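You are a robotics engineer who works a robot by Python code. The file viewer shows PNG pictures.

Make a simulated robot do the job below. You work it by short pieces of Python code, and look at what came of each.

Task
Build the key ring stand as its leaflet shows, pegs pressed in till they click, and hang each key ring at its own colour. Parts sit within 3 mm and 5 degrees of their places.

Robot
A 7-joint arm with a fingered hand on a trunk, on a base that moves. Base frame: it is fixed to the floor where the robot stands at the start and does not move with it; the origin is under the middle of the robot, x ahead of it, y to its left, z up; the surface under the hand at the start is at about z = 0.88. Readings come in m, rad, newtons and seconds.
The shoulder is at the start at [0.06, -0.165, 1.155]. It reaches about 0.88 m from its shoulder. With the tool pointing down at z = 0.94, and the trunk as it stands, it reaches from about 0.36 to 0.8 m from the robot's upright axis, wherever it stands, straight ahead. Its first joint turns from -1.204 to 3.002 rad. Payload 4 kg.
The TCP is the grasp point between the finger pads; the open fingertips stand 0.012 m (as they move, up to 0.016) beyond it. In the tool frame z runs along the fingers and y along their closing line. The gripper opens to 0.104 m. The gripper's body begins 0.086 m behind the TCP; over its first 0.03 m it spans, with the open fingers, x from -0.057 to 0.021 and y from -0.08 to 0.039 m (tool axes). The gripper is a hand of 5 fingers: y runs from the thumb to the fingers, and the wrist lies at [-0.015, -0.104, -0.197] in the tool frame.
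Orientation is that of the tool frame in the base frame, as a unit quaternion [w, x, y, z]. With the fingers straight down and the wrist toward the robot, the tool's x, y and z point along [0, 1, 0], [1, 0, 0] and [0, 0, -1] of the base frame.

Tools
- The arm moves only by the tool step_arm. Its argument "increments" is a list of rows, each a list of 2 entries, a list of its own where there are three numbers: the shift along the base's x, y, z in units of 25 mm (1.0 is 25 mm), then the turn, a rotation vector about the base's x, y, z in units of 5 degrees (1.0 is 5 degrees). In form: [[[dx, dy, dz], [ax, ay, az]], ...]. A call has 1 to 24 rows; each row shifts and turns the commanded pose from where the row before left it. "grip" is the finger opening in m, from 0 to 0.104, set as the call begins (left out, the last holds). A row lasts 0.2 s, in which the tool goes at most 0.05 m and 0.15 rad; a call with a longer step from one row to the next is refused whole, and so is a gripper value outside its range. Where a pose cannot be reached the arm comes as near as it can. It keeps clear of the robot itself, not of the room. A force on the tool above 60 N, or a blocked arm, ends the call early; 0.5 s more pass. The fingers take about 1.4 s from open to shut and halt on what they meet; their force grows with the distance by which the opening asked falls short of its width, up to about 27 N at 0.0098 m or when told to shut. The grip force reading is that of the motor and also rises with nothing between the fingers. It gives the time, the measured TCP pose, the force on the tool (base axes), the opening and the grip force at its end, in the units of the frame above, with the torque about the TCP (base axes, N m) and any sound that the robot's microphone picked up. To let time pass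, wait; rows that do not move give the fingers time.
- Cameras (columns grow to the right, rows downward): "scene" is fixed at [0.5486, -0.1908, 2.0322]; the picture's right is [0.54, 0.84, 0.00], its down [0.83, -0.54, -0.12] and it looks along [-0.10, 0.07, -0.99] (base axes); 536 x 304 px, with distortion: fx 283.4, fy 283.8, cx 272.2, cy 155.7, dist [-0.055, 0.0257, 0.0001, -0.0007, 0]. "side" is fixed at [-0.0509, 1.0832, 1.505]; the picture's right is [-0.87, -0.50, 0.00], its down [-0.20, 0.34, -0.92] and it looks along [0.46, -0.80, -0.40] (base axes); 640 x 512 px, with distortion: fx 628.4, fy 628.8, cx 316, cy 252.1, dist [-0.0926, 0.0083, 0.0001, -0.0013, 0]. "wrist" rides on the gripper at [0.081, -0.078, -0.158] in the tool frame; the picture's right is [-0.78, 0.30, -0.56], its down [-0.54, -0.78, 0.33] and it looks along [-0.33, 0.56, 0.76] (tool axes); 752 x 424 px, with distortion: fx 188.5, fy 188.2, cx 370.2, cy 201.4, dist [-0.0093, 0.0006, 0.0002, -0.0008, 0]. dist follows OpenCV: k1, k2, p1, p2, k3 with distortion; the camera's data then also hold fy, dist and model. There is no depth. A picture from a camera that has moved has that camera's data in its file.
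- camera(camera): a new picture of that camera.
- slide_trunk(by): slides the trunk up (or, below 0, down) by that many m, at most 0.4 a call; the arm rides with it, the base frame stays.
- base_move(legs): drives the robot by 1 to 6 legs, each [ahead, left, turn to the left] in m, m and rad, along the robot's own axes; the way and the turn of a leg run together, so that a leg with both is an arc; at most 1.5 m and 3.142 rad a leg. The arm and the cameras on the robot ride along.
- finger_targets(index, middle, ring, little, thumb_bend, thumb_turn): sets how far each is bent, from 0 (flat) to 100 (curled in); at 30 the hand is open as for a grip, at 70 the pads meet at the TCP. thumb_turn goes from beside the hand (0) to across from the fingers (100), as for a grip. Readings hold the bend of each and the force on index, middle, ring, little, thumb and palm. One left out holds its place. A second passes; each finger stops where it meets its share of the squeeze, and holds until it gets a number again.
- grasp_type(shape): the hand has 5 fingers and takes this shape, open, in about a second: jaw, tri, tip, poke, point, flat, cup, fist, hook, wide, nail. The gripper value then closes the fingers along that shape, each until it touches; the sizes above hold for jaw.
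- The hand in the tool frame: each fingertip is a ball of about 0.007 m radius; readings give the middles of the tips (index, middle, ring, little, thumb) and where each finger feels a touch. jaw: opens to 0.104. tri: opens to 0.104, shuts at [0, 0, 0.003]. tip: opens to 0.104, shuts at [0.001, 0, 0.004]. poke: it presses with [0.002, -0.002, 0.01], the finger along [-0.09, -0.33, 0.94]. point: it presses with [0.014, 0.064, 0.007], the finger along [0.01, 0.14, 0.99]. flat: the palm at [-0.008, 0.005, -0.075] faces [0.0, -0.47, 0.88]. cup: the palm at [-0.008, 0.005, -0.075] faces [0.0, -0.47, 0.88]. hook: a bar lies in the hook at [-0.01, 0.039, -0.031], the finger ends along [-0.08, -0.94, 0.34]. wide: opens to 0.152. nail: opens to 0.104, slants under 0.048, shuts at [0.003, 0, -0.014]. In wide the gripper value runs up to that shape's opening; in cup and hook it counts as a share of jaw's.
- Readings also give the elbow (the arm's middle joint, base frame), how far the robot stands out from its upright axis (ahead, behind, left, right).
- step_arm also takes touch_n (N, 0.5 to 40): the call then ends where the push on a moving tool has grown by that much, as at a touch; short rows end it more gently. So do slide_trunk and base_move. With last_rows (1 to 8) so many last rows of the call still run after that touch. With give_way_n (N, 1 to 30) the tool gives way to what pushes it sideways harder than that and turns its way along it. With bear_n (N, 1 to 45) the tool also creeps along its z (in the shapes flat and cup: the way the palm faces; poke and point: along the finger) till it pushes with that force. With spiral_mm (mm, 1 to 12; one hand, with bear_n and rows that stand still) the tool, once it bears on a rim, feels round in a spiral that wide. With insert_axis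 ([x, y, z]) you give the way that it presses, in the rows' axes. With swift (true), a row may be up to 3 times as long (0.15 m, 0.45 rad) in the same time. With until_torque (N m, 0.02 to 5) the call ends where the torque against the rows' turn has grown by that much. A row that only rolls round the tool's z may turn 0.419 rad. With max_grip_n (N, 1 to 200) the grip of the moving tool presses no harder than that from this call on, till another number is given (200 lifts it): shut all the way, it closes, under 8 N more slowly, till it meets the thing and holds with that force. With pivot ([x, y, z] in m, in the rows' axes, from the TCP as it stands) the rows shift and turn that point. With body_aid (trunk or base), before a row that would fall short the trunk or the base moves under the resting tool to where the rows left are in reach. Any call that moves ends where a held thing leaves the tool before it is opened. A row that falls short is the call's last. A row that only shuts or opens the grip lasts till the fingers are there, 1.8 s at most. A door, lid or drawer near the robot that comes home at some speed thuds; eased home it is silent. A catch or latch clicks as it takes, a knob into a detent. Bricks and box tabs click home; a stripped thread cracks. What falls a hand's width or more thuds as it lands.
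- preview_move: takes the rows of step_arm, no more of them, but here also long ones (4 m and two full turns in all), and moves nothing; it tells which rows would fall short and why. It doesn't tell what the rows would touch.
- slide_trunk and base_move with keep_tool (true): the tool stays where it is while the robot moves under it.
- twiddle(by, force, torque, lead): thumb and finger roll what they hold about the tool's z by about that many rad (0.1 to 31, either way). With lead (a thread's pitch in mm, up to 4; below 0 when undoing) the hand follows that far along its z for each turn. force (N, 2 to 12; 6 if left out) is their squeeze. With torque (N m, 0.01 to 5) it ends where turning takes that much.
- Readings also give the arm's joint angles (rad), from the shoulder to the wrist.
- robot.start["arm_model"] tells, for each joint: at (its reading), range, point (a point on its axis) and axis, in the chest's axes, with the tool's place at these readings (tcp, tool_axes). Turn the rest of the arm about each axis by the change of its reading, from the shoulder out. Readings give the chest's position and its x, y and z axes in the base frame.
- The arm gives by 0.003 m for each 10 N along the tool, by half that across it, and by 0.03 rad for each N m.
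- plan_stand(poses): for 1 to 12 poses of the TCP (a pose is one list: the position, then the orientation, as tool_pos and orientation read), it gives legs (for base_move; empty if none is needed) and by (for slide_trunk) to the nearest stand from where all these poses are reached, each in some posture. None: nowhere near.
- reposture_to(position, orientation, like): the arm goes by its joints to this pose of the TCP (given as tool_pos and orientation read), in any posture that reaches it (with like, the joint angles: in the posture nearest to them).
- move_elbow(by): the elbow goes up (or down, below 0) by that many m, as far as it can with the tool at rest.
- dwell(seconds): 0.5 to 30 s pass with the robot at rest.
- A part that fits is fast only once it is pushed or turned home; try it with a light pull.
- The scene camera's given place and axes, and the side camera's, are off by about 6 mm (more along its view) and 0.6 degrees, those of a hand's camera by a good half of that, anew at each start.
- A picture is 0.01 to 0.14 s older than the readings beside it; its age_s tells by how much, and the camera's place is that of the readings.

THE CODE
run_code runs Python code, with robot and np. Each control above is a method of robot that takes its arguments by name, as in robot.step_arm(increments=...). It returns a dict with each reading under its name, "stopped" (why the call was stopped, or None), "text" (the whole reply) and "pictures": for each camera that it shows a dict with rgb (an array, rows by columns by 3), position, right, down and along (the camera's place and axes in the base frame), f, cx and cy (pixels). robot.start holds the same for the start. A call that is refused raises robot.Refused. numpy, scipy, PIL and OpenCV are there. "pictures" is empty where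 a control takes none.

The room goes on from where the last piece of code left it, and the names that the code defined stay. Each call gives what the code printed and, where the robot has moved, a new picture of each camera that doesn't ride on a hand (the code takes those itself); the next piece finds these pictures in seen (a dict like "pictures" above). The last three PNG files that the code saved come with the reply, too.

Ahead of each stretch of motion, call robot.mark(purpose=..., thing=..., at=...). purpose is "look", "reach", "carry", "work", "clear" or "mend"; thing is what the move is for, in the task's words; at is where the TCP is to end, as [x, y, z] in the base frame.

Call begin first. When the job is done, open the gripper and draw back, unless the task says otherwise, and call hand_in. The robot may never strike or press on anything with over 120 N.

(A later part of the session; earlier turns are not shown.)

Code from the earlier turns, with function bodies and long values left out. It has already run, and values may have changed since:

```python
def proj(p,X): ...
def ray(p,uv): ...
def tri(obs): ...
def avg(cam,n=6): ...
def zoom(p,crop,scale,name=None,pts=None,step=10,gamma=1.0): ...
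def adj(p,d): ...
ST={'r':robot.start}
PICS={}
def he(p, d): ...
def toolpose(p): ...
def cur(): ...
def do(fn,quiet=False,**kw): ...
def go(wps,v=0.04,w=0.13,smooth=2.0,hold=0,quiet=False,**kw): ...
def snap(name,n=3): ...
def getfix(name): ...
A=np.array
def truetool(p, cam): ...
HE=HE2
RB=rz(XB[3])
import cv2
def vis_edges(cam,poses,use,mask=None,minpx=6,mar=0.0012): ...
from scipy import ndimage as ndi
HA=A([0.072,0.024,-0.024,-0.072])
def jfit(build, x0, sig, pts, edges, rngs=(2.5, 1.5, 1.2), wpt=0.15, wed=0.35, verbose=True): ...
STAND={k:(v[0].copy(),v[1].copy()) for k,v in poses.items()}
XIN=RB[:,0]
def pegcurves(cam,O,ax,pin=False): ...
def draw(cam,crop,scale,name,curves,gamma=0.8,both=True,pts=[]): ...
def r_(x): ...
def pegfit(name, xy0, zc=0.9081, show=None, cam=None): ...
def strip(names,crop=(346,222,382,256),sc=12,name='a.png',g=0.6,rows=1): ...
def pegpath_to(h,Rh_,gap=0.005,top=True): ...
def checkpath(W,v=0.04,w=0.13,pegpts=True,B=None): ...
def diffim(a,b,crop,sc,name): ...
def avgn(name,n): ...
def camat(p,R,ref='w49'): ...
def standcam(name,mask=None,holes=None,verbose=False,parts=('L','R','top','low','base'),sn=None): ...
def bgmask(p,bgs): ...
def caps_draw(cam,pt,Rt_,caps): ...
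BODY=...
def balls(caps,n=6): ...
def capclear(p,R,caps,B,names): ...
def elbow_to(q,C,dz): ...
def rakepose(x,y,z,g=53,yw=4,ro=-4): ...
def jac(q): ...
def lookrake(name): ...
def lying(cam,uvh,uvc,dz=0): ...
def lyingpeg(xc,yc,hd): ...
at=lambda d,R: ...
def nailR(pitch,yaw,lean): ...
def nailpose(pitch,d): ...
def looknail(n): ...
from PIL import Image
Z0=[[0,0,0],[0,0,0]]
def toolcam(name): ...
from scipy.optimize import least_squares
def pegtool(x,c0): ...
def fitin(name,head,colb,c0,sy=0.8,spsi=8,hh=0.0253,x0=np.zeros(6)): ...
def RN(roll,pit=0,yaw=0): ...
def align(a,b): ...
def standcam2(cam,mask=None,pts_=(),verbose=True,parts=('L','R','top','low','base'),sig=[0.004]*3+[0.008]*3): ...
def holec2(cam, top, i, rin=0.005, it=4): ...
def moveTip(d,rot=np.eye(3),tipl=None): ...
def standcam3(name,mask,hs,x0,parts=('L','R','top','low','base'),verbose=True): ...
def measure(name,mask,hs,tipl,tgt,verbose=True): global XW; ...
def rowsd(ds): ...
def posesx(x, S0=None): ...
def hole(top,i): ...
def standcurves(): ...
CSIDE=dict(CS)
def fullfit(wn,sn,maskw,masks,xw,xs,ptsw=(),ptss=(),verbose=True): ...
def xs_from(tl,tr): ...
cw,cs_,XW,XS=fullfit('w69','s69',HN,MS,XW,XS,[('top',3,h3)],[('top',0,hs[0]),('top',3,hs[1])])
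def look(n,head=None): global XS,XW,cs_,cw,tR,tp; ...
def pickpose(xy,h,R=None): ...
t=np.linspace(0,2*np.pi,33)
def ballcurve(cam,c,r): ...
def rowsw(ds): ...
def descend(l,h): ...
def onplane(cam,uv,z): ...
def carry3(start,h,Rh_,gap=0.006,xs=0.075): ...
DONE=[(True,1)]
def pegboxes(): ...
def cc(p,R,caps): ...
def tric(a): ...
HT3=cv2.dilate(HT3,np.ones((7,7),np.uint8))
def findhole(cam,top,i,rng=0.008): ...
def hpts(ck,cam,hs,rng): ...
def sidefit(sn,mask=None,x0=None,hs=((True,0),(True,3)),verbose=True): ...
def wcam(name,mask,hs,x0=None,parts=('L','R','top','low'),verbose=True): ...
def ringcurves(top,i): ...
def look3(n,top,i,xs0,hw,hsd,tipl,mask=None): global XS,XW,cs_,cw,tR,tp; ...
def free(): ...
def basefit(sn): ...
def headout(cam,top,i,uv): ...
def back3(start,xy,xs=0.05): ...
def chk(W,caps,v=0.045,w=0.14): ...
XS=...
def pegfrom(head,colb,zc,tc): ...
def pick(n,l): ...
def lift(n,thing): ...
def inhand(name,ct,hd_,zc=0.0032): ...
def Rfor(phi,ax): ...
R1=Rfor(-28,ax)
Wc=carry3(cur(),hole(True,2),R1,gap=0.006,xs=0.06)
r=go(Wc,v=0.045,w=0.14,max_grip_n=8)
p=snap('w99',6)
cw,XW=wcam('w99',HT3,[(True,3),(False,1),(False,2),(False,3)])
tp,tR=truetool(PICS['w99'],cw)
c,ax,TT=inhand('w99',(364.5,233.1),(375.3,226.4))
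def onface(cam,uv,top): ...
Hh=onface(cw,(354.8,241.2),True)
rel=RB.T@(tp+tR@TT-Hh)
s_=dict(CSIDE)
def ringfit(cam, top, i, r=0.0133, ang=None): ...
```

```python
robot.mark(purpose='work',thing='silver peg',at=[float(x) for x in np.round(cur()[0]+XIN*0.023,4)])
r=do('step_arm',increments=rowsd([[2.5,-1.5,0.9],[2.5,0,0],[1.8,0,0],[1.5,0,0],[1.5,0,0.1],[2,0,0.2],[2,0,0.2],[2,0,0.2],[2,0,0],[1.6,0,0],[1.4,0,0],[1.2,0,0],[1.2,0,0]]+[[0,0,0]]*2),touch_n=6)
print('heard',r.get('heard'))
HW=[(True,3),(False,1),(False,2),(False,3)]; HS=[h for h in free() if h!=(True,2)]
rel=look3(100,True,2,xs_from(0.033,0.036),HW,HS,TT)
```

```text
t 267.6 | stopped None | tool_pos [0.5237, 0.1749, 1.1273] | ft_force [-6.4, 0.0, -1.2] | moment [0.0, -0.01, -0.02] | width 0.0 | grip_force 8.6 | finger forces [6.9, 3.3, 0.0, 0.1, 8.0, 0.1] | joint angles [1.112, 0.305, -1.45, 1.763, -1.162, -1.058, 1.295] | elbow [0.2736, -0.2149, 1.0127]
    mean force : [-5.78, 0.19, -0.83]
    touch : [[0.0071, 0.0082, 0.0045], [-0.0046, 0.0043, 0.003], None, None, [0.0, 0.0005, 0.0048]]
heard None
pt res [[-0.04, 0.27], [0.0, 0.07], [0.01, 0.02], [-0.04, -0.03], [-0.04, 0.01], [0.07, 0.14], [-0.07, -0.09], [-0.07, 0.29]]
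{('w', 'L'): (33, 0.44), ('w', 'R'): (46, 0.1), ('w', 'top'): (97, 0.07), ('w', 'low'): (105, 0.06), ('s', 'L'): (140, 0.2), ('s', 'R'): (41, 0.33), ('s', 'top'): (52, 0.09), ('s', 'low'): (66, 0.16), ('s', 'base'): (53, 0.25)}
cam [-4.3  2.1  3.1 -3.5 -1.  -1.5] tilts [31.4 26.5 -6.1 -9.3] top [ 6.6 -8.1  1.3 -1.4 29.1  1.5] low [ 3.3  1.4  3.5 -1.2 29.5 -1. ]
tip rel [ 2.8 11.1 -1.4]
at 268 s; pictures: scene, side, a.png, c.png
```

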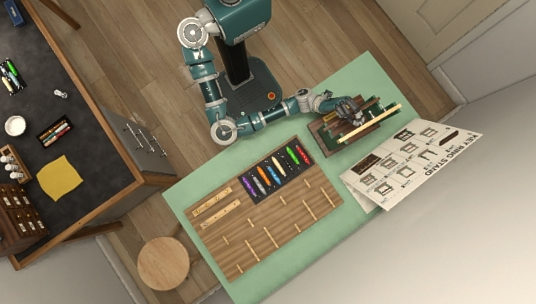

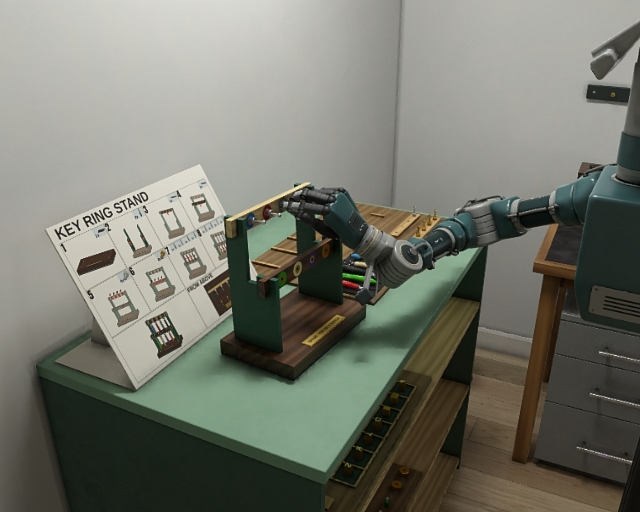

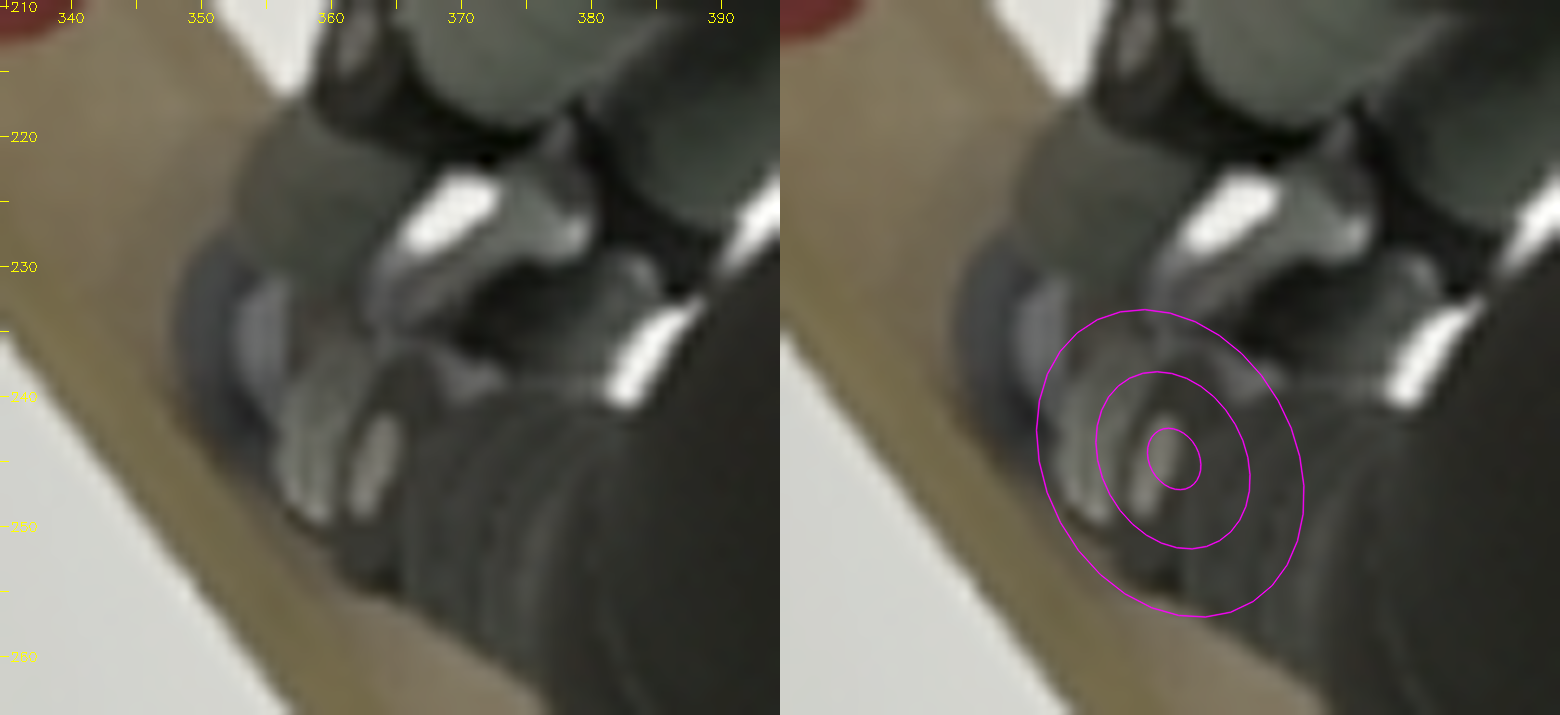

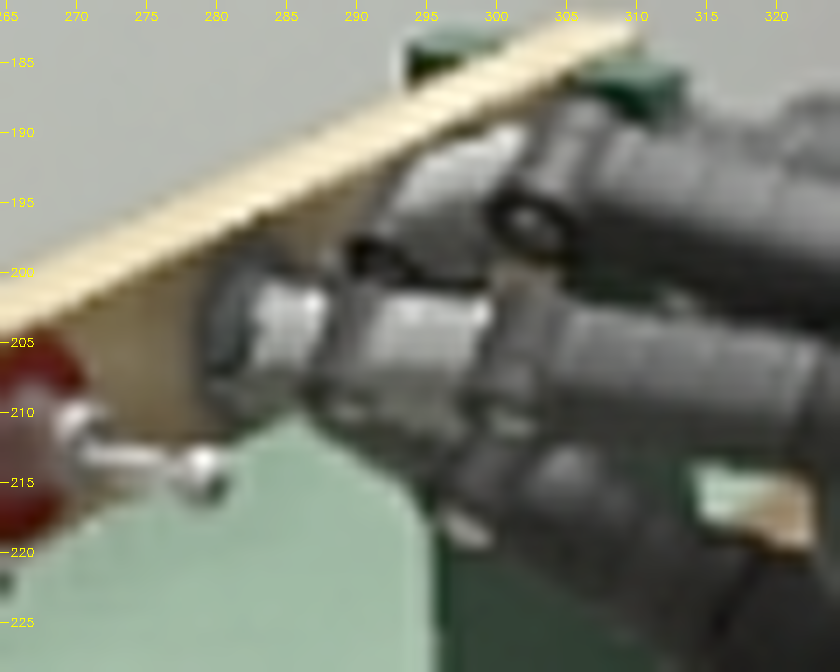

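```python
def look3(n,top,i,xs0,hw,hsd,tipl,mask=None,rings=None,xw0=None):
    global cw,XW,XS,tp,tR,cs_
    wn,sn='w%d'%n,'s%d'%n
    if wn not in PICS: snap(wn,6); PICS[sn]=getfix('s')
    mask=HT3 if mask is None else mask; xw0=XW if xw0 is None else xw0
    s_=dict(CSIDE); s_['rgb']=PICS[sn]['rgb']; w0=he(PICS[wn],HE); pt,Rt=toolpose(PICS[wn])
    ms=np.zeros((512,640),np.uint8)
    for a,b,rad in BODY+tric(0.012):
        ua,ub=proj(s_,pt+Rt@A(a)),proj(s_,pt+Rt@A(b)); cv2.line(ms,tuple(np.round(ua).astype(int).tolist()),tuple(np.round(ub).astype(int).tolist()),1,int(2*(rad+0.006)*650))
    STAND.update(posesx(xs0)); x=np.r_[xw0,xs0]
    sig=[0.0015]*3+[0.003]*3+[0.015,0.015,0.008,0.008]+([0.003,0.0012,0.0007,0.004,0.015,0.012])*2
    build=lambda x:({'w':adj(w0,x[:6]),'s':s_},posesx(x[6:]))
    def clearof(m,cam,t_,j,r):
        R=STAND['top' if t_ else 'low'][1]; uv=np.round(proj(cam,hole(t_,j)+r*(np.cos(t)[:,None]*R[:,0]+np.sin(t)[:,None]*R[:,1]))).astype(int)
        return (uv>2).all() and (uv[:,0]<m.shape[1]-2).all() and (uv[:,1]<m.shape[0]-2).all() and not m[uv[:,1],uv[:,0]].any()
    c0=adj(w0,xw0)
    pl=hpts('w',c0,[h for h in hw if clearof(mask,c0,*h,0.005)],0.005)+hpts('s',s_,[h for h in hsd if clearof(ms,s_,*h,0.003)],0.005)
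    x=jfit(build,x,sig,pl,{},rngs=(),verbose=False)
    for it in range(2):
        cams,P=build(x); STAND.update(P); parts=('L','R','top','low','base'); pr=[]
        for t_,j in (DONE if rings is None else rings):
            if clearof(mask,cams['w'],t_,j,0.013):
                xr,hr=ringfit(cams['w'],t_,j)
                if abs(xr[2]-0.0128)<0.0005: pr.append(('w','top' if t_ else 'low',A([HA[j],0,0]),proj(cams['w'],hr)))
        E={'w':vis_edges(cams['w'],P,parts,mask),'s':vis_edges(s_,P,parts,ms)}
        x=jfit(build,x,sig,pl+pr,E,verbose=it==1)
    XW,XS=x[:6],x[6:]; cams,P=build(x); STAND.update(P); cw,cs_=cams['w'],s_
    print('cam',np.round(XW*1000,1),'tilts',np.round(XS[:4]*1000,1),'top',np.round(XS[4:10]*1000,1),'low',np.round(XS[10:]*1000,1))
    tp,tR=truetool(PICS[wn],cw); rel=RB.T@(tp+tR@tipl-hole(top,i)); print('tip rel',np.round(rel*1000,1))
    draw(cw,(340,215,390,255),16,'/tmp/a.png',ringcurves(top,i),gamma=0.7)
    c_=np.round(proj(s_,hole(top,i))).astype(int); zoom(s_,(c_[0]-20,c_[1]-22,c_[0]+40,c_[1]+26),14,'/tmp/c.png',gamma=0.7,step=5)
    return rel
import warnings; warnings.filterwarnings('ignore')
rel=look3(100,True,2,xs_from(0.033,0.033),HW,HS,TT,xw0=A([-2.5,1.9,2.2,-1,-4,-1])/1000)
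print('head out',headout(cw,True,2,(376.3,226.3)))
```

```text
pt res [[-0.04, -0.03], [-0.01, -0.01], [-0.03, -0.01], [0.01, -0.09], [0.07, 0.08], [-0.13, -0.12], [-0.05, 0.02], [-0.02, -0.01]]
{('w', 'L'): (183, 0.3), ('w', 'R'): (67, 0.09), ('w', 'top'): (107, 0.05), ('w', 'low'): (122, 0.06), ('s', 'L'): (141, 0.2), ('s', 'R'): (40, 0.25), ('s', 'top'): (67, 0.1), ('s', 'low'): (66, 0.18), ('s', 'base'): (53, 0.25)}
cam [-3.2  0.6  2.  -2.8 -5.9 -0.4] tilts [32.2 31.8 -4.9 -1.9] top [ 7.4  0.8  1.1 -0.4 21.8  2.1] low [ 4.2  0.   2.9 -0.3 26.7  0.4]
tip rel [ 2.6  0.7 -1.5]
head out (np.float64(31.2), array([-0.63, -0.9 ]))
at 268 s; pictures: a.png, c.png
```

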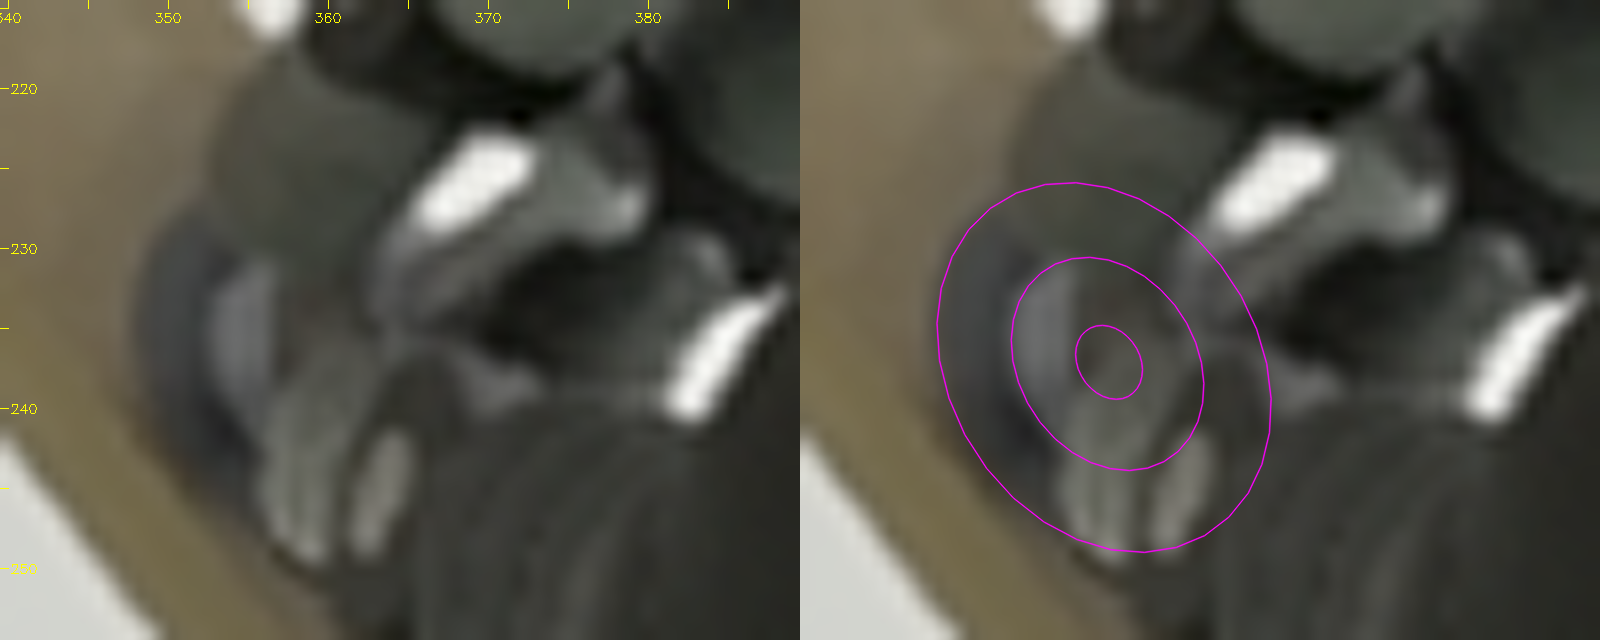

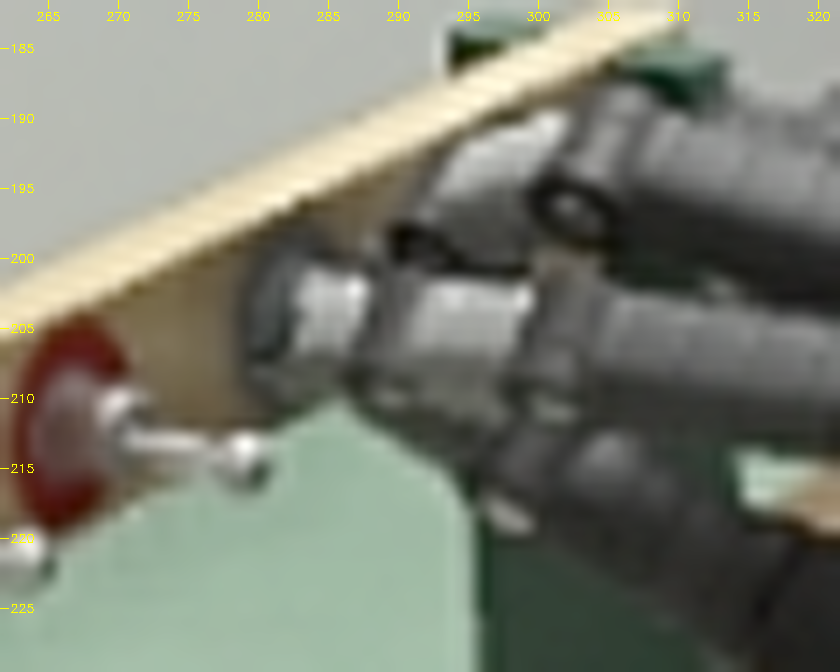

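```python
r=do('step_arm',increments=rowsd([[1.3,-0.2,0.3],[1.3,0,0.2],[1.2,0,0]]+[[0,0,0]]*2),touch_n=3)
print('heard',r.get('heard'))
rel=look3(101,True,2,XS,HW,HS,TT)
```

```text
t 268.8 | stopped None | tool_pos [0.5251, 0.1757, 1.1263] | ft_force [-7.6, 0.3, -2.7] | moment [-0.01, 0.0, 0.03] | width 0.0 | grip_force 8.1 | finger forces [7.2, 3.1, 0.0, 0.0, 9.2, 0.0] | joint angles [1.114, 0.304, -1.449, 1.754, -1.164, -1.051, 1.302] | elbow [0.2759, -0.2152, 1.0132]
    mean force : [-8.43, 0.14, -1.72]
    touch : [[0.007, 0.0084, 0.0053], [-0.0052, 0.0038, 0.0025], None, None, [-0.0002, -0.0004, 0.0045]]
heard None
pt res [[-0.13, 0.07], [0.04, -0.04], [-0.06, 0.03], [-0.07, 0.02], [0.02, -0.04], [-0.09, -0.0], [-0.05, -0.01], [0.02, 0.09]]
{('w', 'L'): (182, 0.29), ('w', 'R'): (69, 0.13), ('w', 'top'): (130, 0.07), ('w', 'low'): (122, 0.07), ('s', 'L'): (141, 0.16), ('s', 'R'): (38, 0.2), ('s', 'top'): (66, 0.08), ('s', 'low'): (69, 0.26), ('s', 'base'): (55, 0.27)}
cam [-3.1  0.8  1.8 -2.6 -7.1 -0.8] tilts [36.3 35.3 -6.5 -3.7] top [ 8.3  1.3  1.4 -1.2 22.7  1.7] low [ 4.7  0.2  3.2 -0.2 29.  -0.1]
tip rel [ 4.1  0.6 -1.5]
at 269 s; pictures: scene, side, a.png, c.png
```

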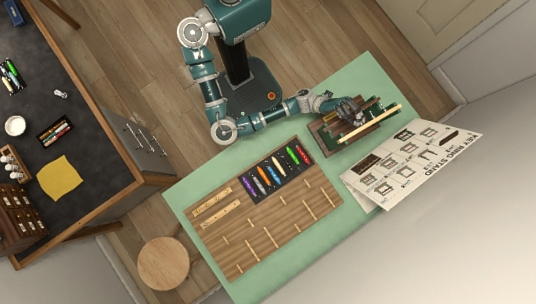

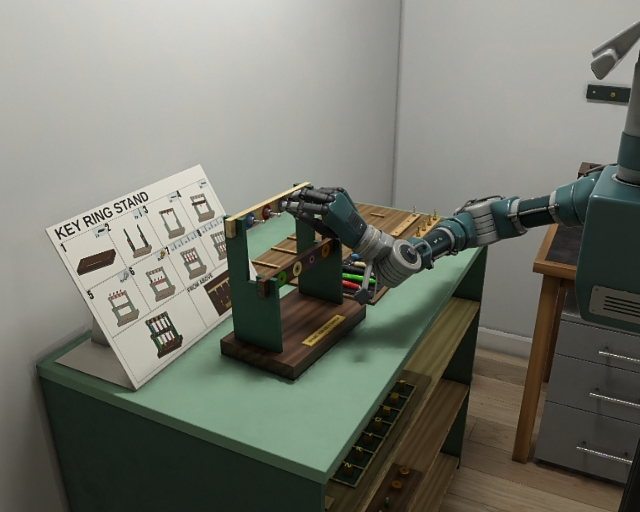

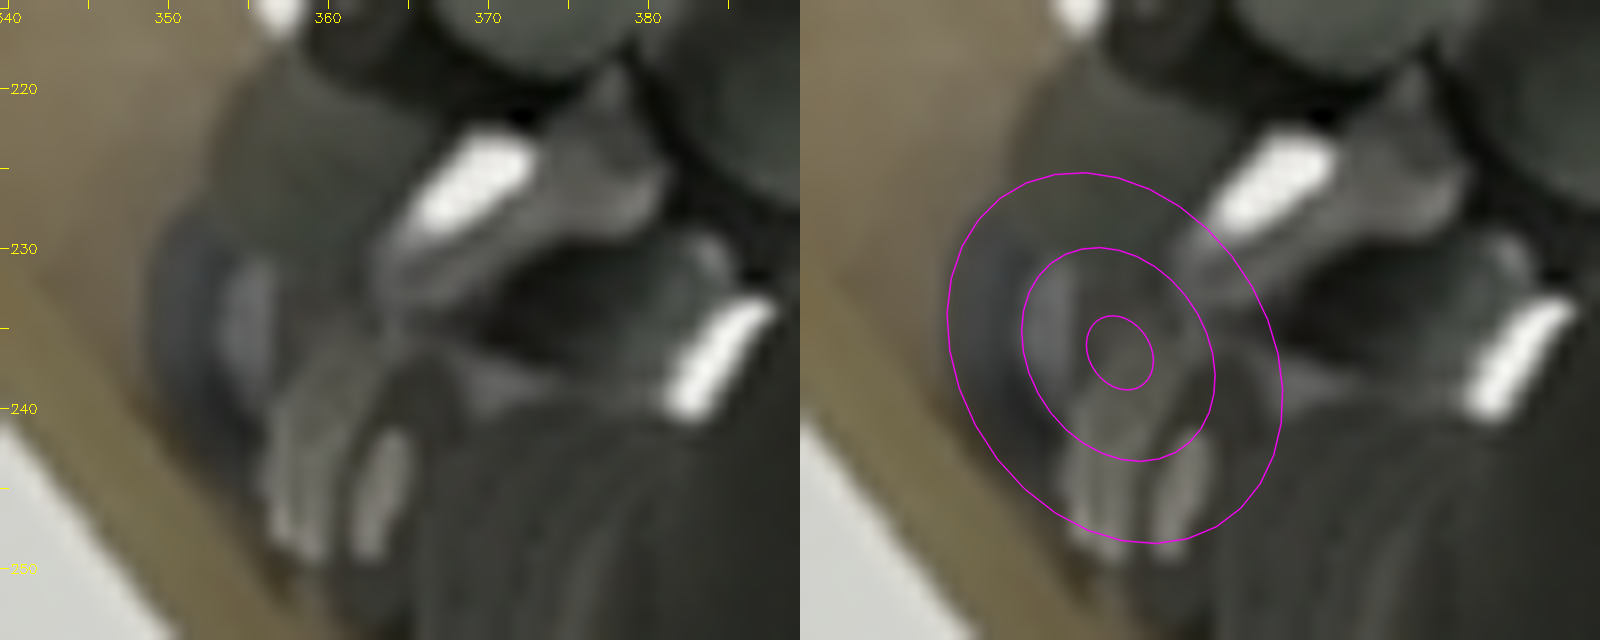

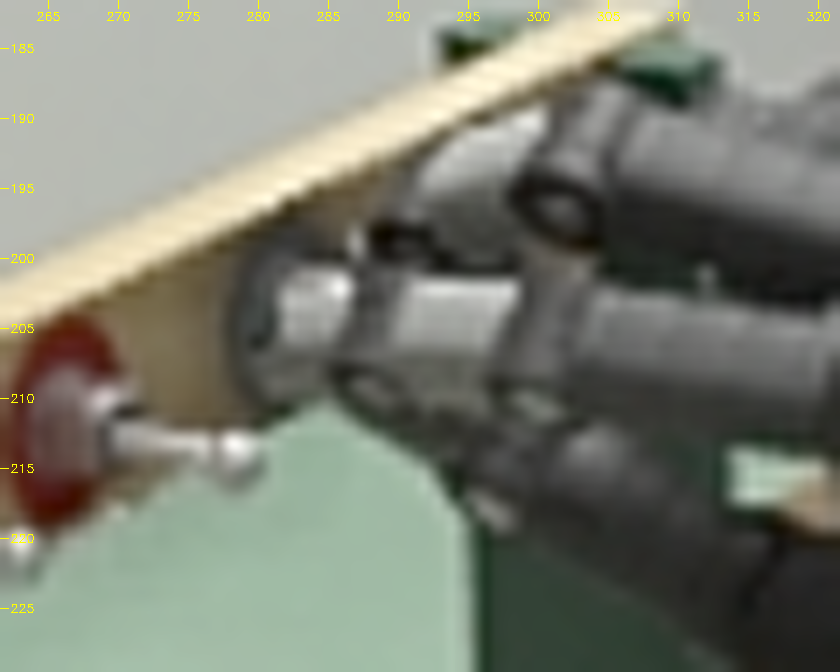

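```python
r=do('step_arm',increments=rowsd([[-3,-0.2,-0.6],[-4,-0.3,-0.8],[-3.5,-0.3,-0.5],[-2.5,0,0]]))
r=do('step_arm',increments=[Z0],grip=0.013); print(r['fingertips'])
rel=look3(102,True,2,xs_from(0.0,-0.003),HW,HS,TT)
PICS['s102b']=dict(CSIDE); PICS['s102b']['rgb']=avg('side',10)['rgb']; n=STAND['top'][1][:,2]
draw(cw,(345,215,385,250),19,'/tmp/a.png',pegcurves(cw,hole(True,2)+n*0.003,n)+ringcurves(True,2),gamma=0.6)
draw(PICS['s102b'],(278,195,313,220),25,'/tmp/c.png',pegcurves(cs_,hole(True,2)+n*0.003,n),gamma=0.7)
```

```text
t 270.0 | stopped None | tool_pos [0.5164, 0.1742, 1.1247] | ft_force [-1.4, 0.7, 0.7] | moment [0.0, -0.03, 0.01] | width 0.0 | grip_force 6.1 | finger forces [9.4, 7.7, 0.1, 0.0, 4.9, 0.0] | joint angles [1.112, 0.314, -1.464, 1.792, -1.157, -1.08, 1.276] | elbow [0.2722, -0.2233, 1.015]
    touch : [[0.0071, 0.0089, 0.0049], [-0.0045, 0.0055, 0.0062], None, None, [0.001, -0.0006, 0.0031]]
t 271.4 | stopped None | tool_pos [0.5163, 0.1744, 1.1246] | ft_force [-0.2, 0.3, -0.9] | moment [0.01, -0.01, 0.0] | width 0.0135 | grip_force 0.1 | finger forces [7.9, 7.3, 0.0, 0.0, 0.0, 0.0] | joint angles [1.112, 0.312, -1.464, 1.792, -1.157, -1.08, 1.276] | elbow [0.2722, -0.2169, 1.0118]
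    mean force : [-0.22, -0.08, -0.51]
    touch : [[0.0061, 0.0152, 0.0051], [-0.0044, 0.0115, 0.0051], None, None, None]
[[0.0099, 0.0167, 0.005], [-0.0089, 0.0131, 0.003], [-0.0251, -0.0068, -0.0561], [-0.037, -0.009, -0.0618], [0.0001, -0.0146, 0.0031]]
pt res [[-0.05, 0.07], [-0.04, 0.01], [0.01, 0.02], [0.1, -0.15], [-0.2, 0.02], [-0.12, -0.08], [0.03, 0.07], [0.05, 0.17]]
{('w', 'L'): (182, 0.22), ('w', 'R'): (18, 0.29), ('w', 'top'): (119, 0.05), ('w', 'low'): (122, 0.07), ('s', 'L'): (140, 0.2), ('s', 'R'): (27, 0.26), ('s', 'top'): (65, 0.07), ('s', 'low'): (68, 0.23), ('s', 'base'): (54, 0.24)}
cam [-2.2  1.7  1.9  1.5 -6.3  2.6] tilts [ -1.2 -32.7  23.4 -12. ] top [ -0.4  -5.4   0.    1.5 -32.7   2.1] low [ -0.   -3.5  -0.2   2.4 -10.3   4.1]
tip rel [ 4.3  5.  -2.7]
at 272 s; pictures: scene, side, a.png, c.png
```

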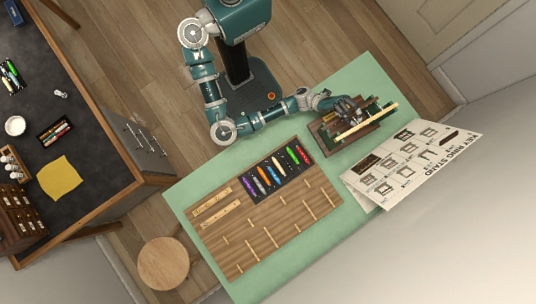

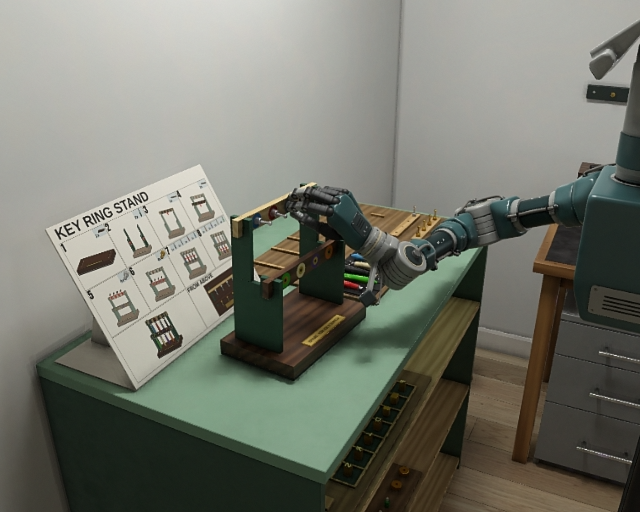

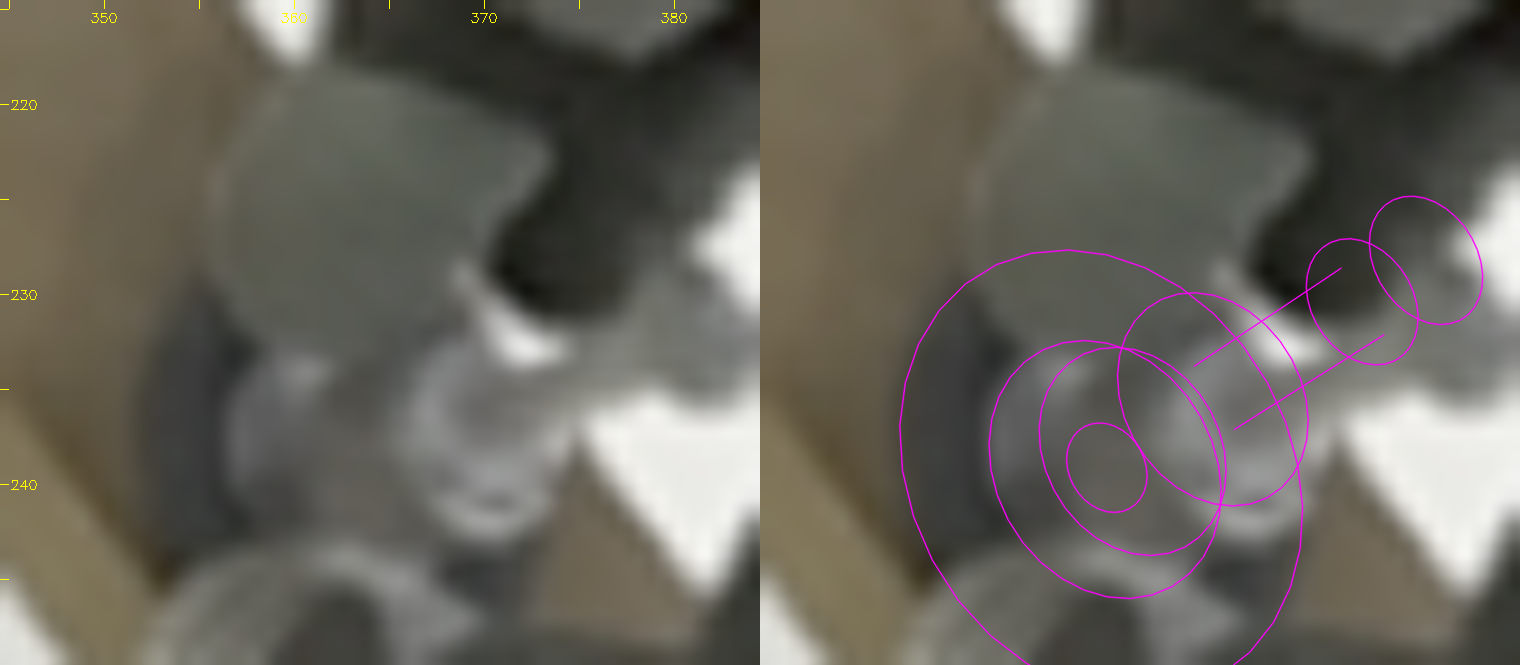

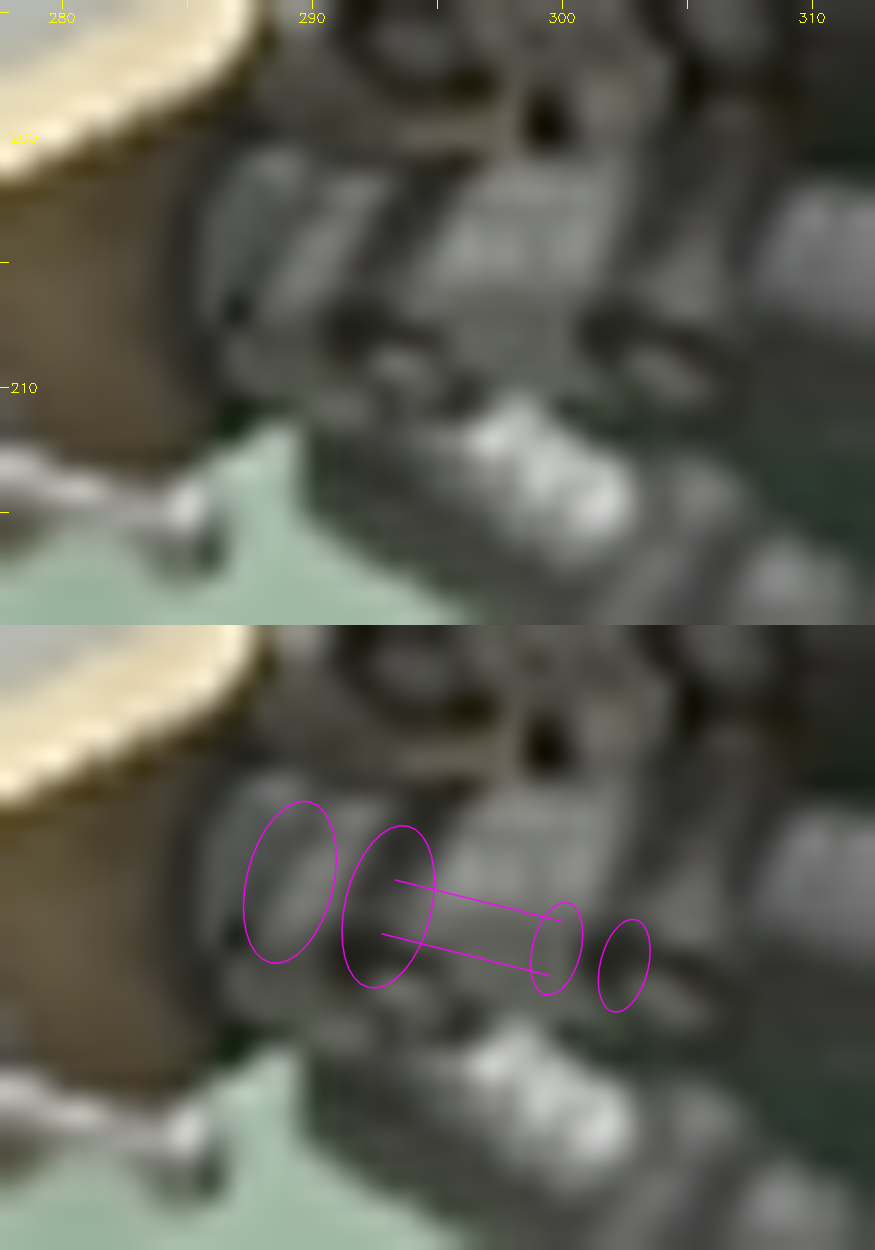

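```python
p=snap('w103',6); s=avg('side',8)
a=zoom(PICS['w102'],(335,185,415,265),9,gamma=0.6); b=zoom(p,(335,185,415,265),9,gamma=0.6); Image.fromarray(np.hstack([a,b])).save('/tmp/a.png')
a=zoom(PICS['s101'],(270,175,330,230),12,gamma=0.6); b=zoom(s,(270,175,330,230),12,gamma=0.6); Image.fromarray(np.hstack([a,b])).save('/tmp/b.png')
a=zoom(PICS['w101'],(335,185,415,265),9,gamma=0.6); b=zoom(PICS['w85'],(335,185,415,265),9,gamma=0.6); Image.fromarray(np.hstack([a,b])).save('/tmp/c.png')
print(ST['r']['text'])
```

```text
t: 271.4
tool_pos: [0.5163, 0.1744, 1.1246]
orientation: [0.617, 0.319, 0.591, 0.41]
ft_force: [-0.2, 0.3, -0.9]
mean force: [-0.22, -0.08, -0.51]
moment: [0.01, -0.01, 0.0]
width: 0.0135
grip_force: 0.1
shape: tri
bend: [61.0, 66.0, 95.0, 96.0, 65.0, 100.0]
finger forces: [7.9, 7.3, 0.0, 0.0, 0.0, 0.0]
fingertips: [[0.0099, 0.0167, 0.005], [-0.0089, 0.0131, 0.003], [-0.0251, -0.0068, -0.0561], [-0.037, -0.009, -0.0618], [0.0001, -0.0146, 0.0031]]
touch: [[0.0061, 0.0152, 0.0051], [-0.0044, 0.0115, 0.0051], -, -, -]
joint angles: [1.112, 0.312, -1.464, 1.792, -1.157, -1.08, 1.276]
elbow: [0.2722, -0.2169, 1.0118]
joints allow a turn about the tool's z of: [2.094, -2.793]
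trunk travel left (down, up): [-0.652, 0.258]
robot x, y, heading: [-0.0838, 0.0286, -0.002]
stands out: [0.616, 0.24, 0.24, 0.31]
chest position: [-0.0794, 0.0293, 1.1568]
chest axes: [[1.0, -0.0001, -0.0027], [0.0001, 1.0, 0.0012], [0.0027, -0.0012, 1.0]]
at 272 s; pictures: a.png, b.png, c.png
```

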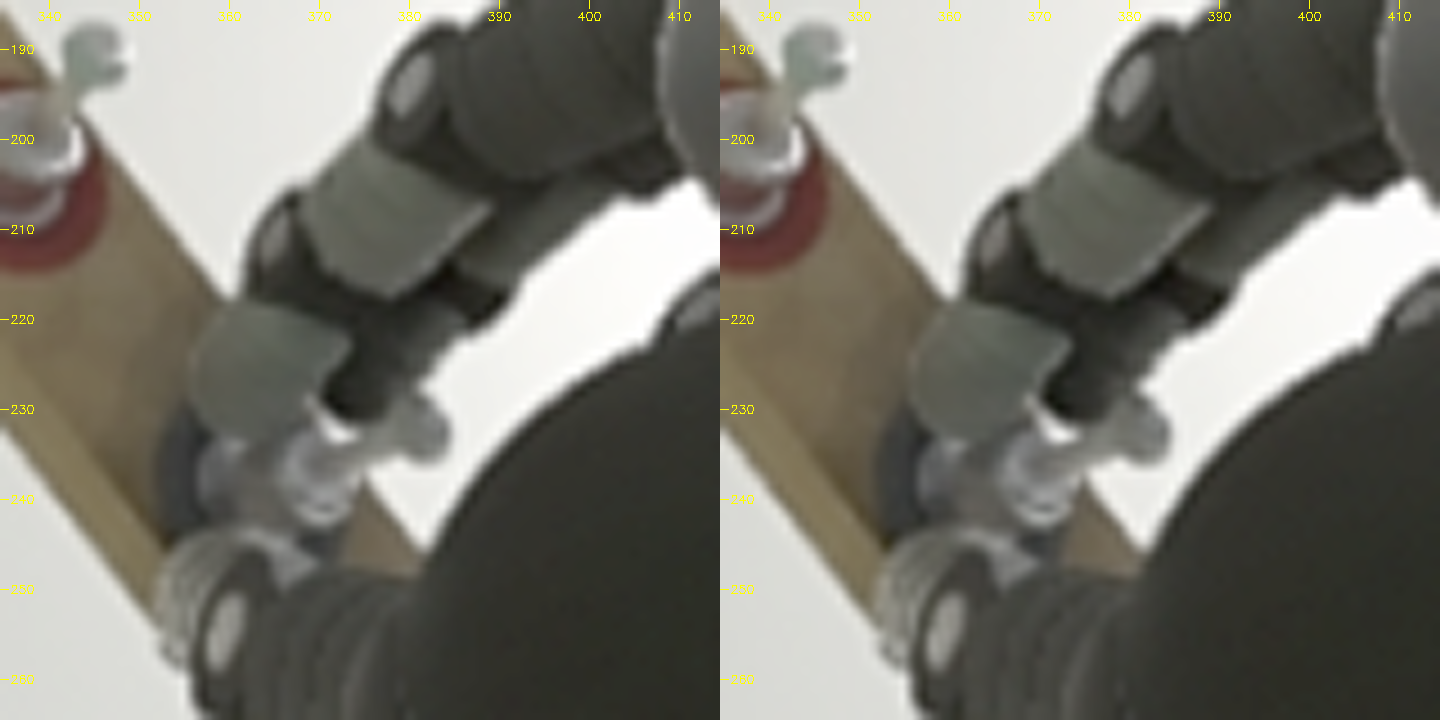

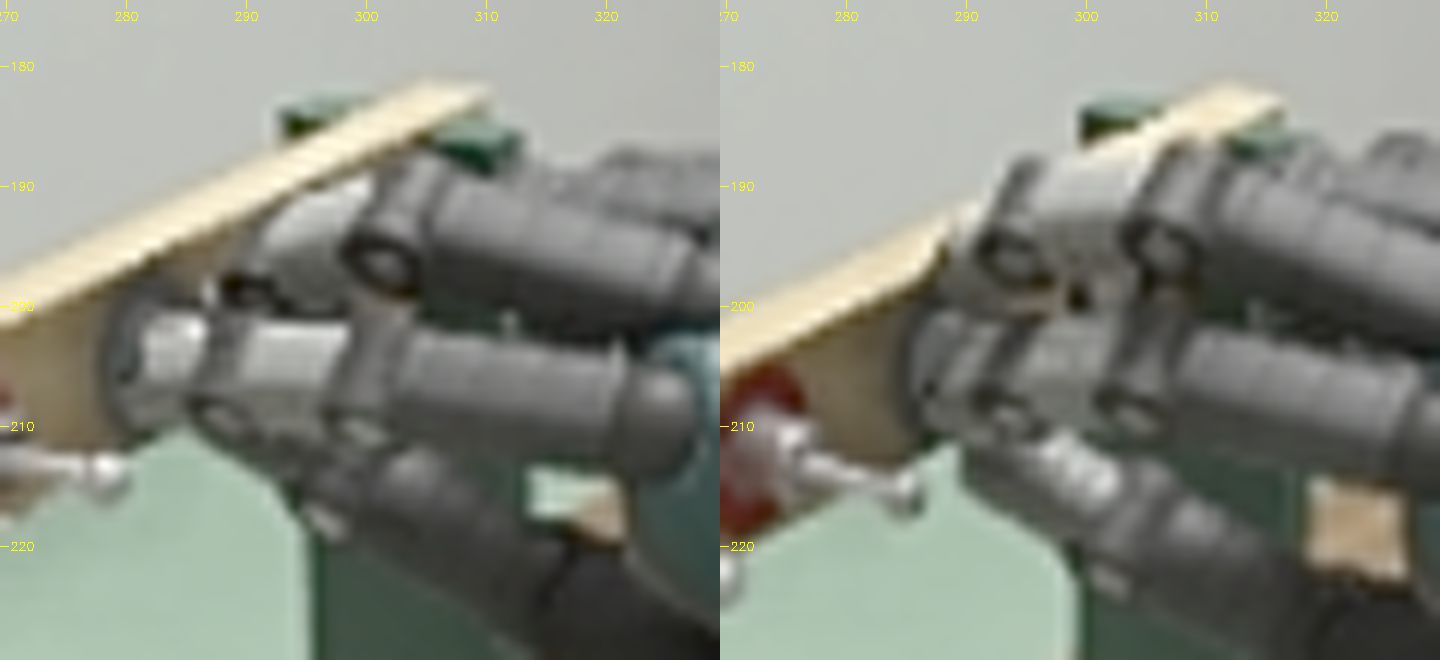

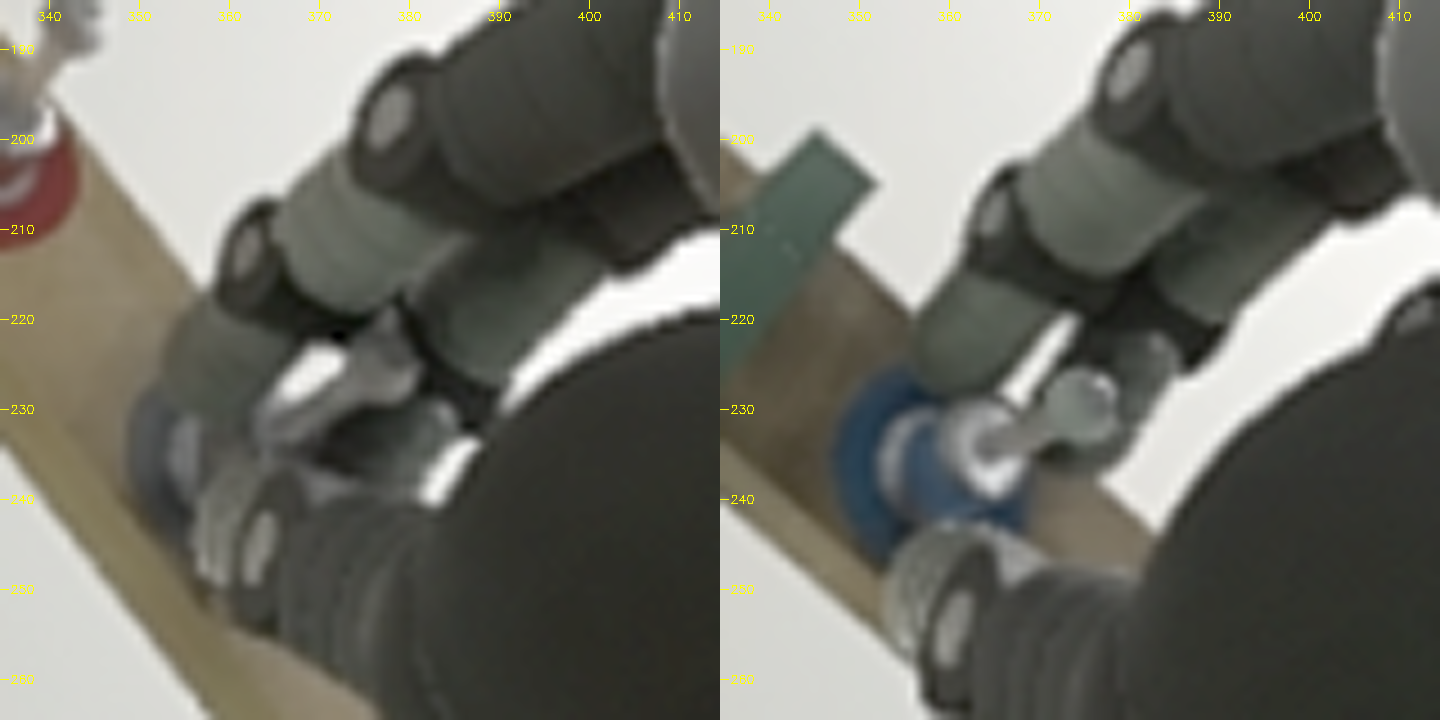

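```python
robot.mark(purpose='mend',thing='silver peg',at=[float(x) for x in np.round(cur()[0],4)])
r=do('step_arm',increments=[Z0],grip=0.022); print(r['fingertips'])
x_=xs_from(0.0,-0.003); x_[5]=-0.002; x_[2]=x_[3]=0.008; x_[11]=-0.001
rel=look3(104,True,2,x_,HW,HS,TT)
PICS['s104b']=dict(CSIDE); PICS['s104b']['rgb']=avg('side',10)['rgb']; n=STAND['top'][1][:,2]
draw(cw,(345,215,390,252),17,'/tmp/a.png',pegcurves(cw,hole(True,2)+n*0.003,n)+ringcurves(True,2),gamma=0.6)
draw(PICS['s104b'],(278,195,313,220),25,'/tmp/c.png',pegcurves(cs_,hole(True,2)+n*0.003,n),gamma=0.7)
```

```text
t 272.3 | stopped None | tool_pos [0.5165, 0.1745, 1.1246] | ft_force [0.7, -0.3, -0.8] | moment [0.01, 0.0, 0.01] | width 0.0203 | grip_force 0.2 | finger forces [0.1, 0.0, 0.0, 0.0, 0.0, 0.1] | joint angles [1.112, 0.312, -1.464, 1.791, -1.157, -1.08, 1.276] | elbow [0.2728, -0.2202, 1.0104]
    mean force : [0.16, -0.01, 0.18]
[[0.0085, 0.0174, 0.0036], [-0.0086, 0.0179, 0.0038], [-0.0251, -0.0068, -0.0561], [-0.037, -0.009, -0.0618], [0.0003, -0.0185, 0.003]]
pt res [[-0.11, -0.0], [0.03, 0.02], [-0.06, -0.0], [-0.04, -0.12], [-0.01, -0.1], [0.08, -0.09], [-0.05, 0.01], [-0.05, 0.09]]
{('w', 'L'): (185, 0.24), ('w', 'R'): (72, 0.1), ('w', 'top'): (128, 0.06), ('w', 'low'): (123, 0.07), ('s', 'L'): (134, 0.19), ('s', 'R'): (37, 0.3), ('s', 'top'): (68, 0.11), ('s', 'low'): (71, 0.19), ('s', 'base'): (54, 0.25)}
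cam [-2.5  1.7  2.1 -1.2 -6.3 -0.1] tilts [-1.4 -3.4 -3.  -1. ] top [ -0.8   0.8   0.1   0.6 -31.8  -1.8] low [-0.4 -0.  -0.1 -0.2 -7.   2.1]
tip rel [ 4.5 -1.3 -2.5]
at 272 s; pictures: scene, side, a.png, c.png
```

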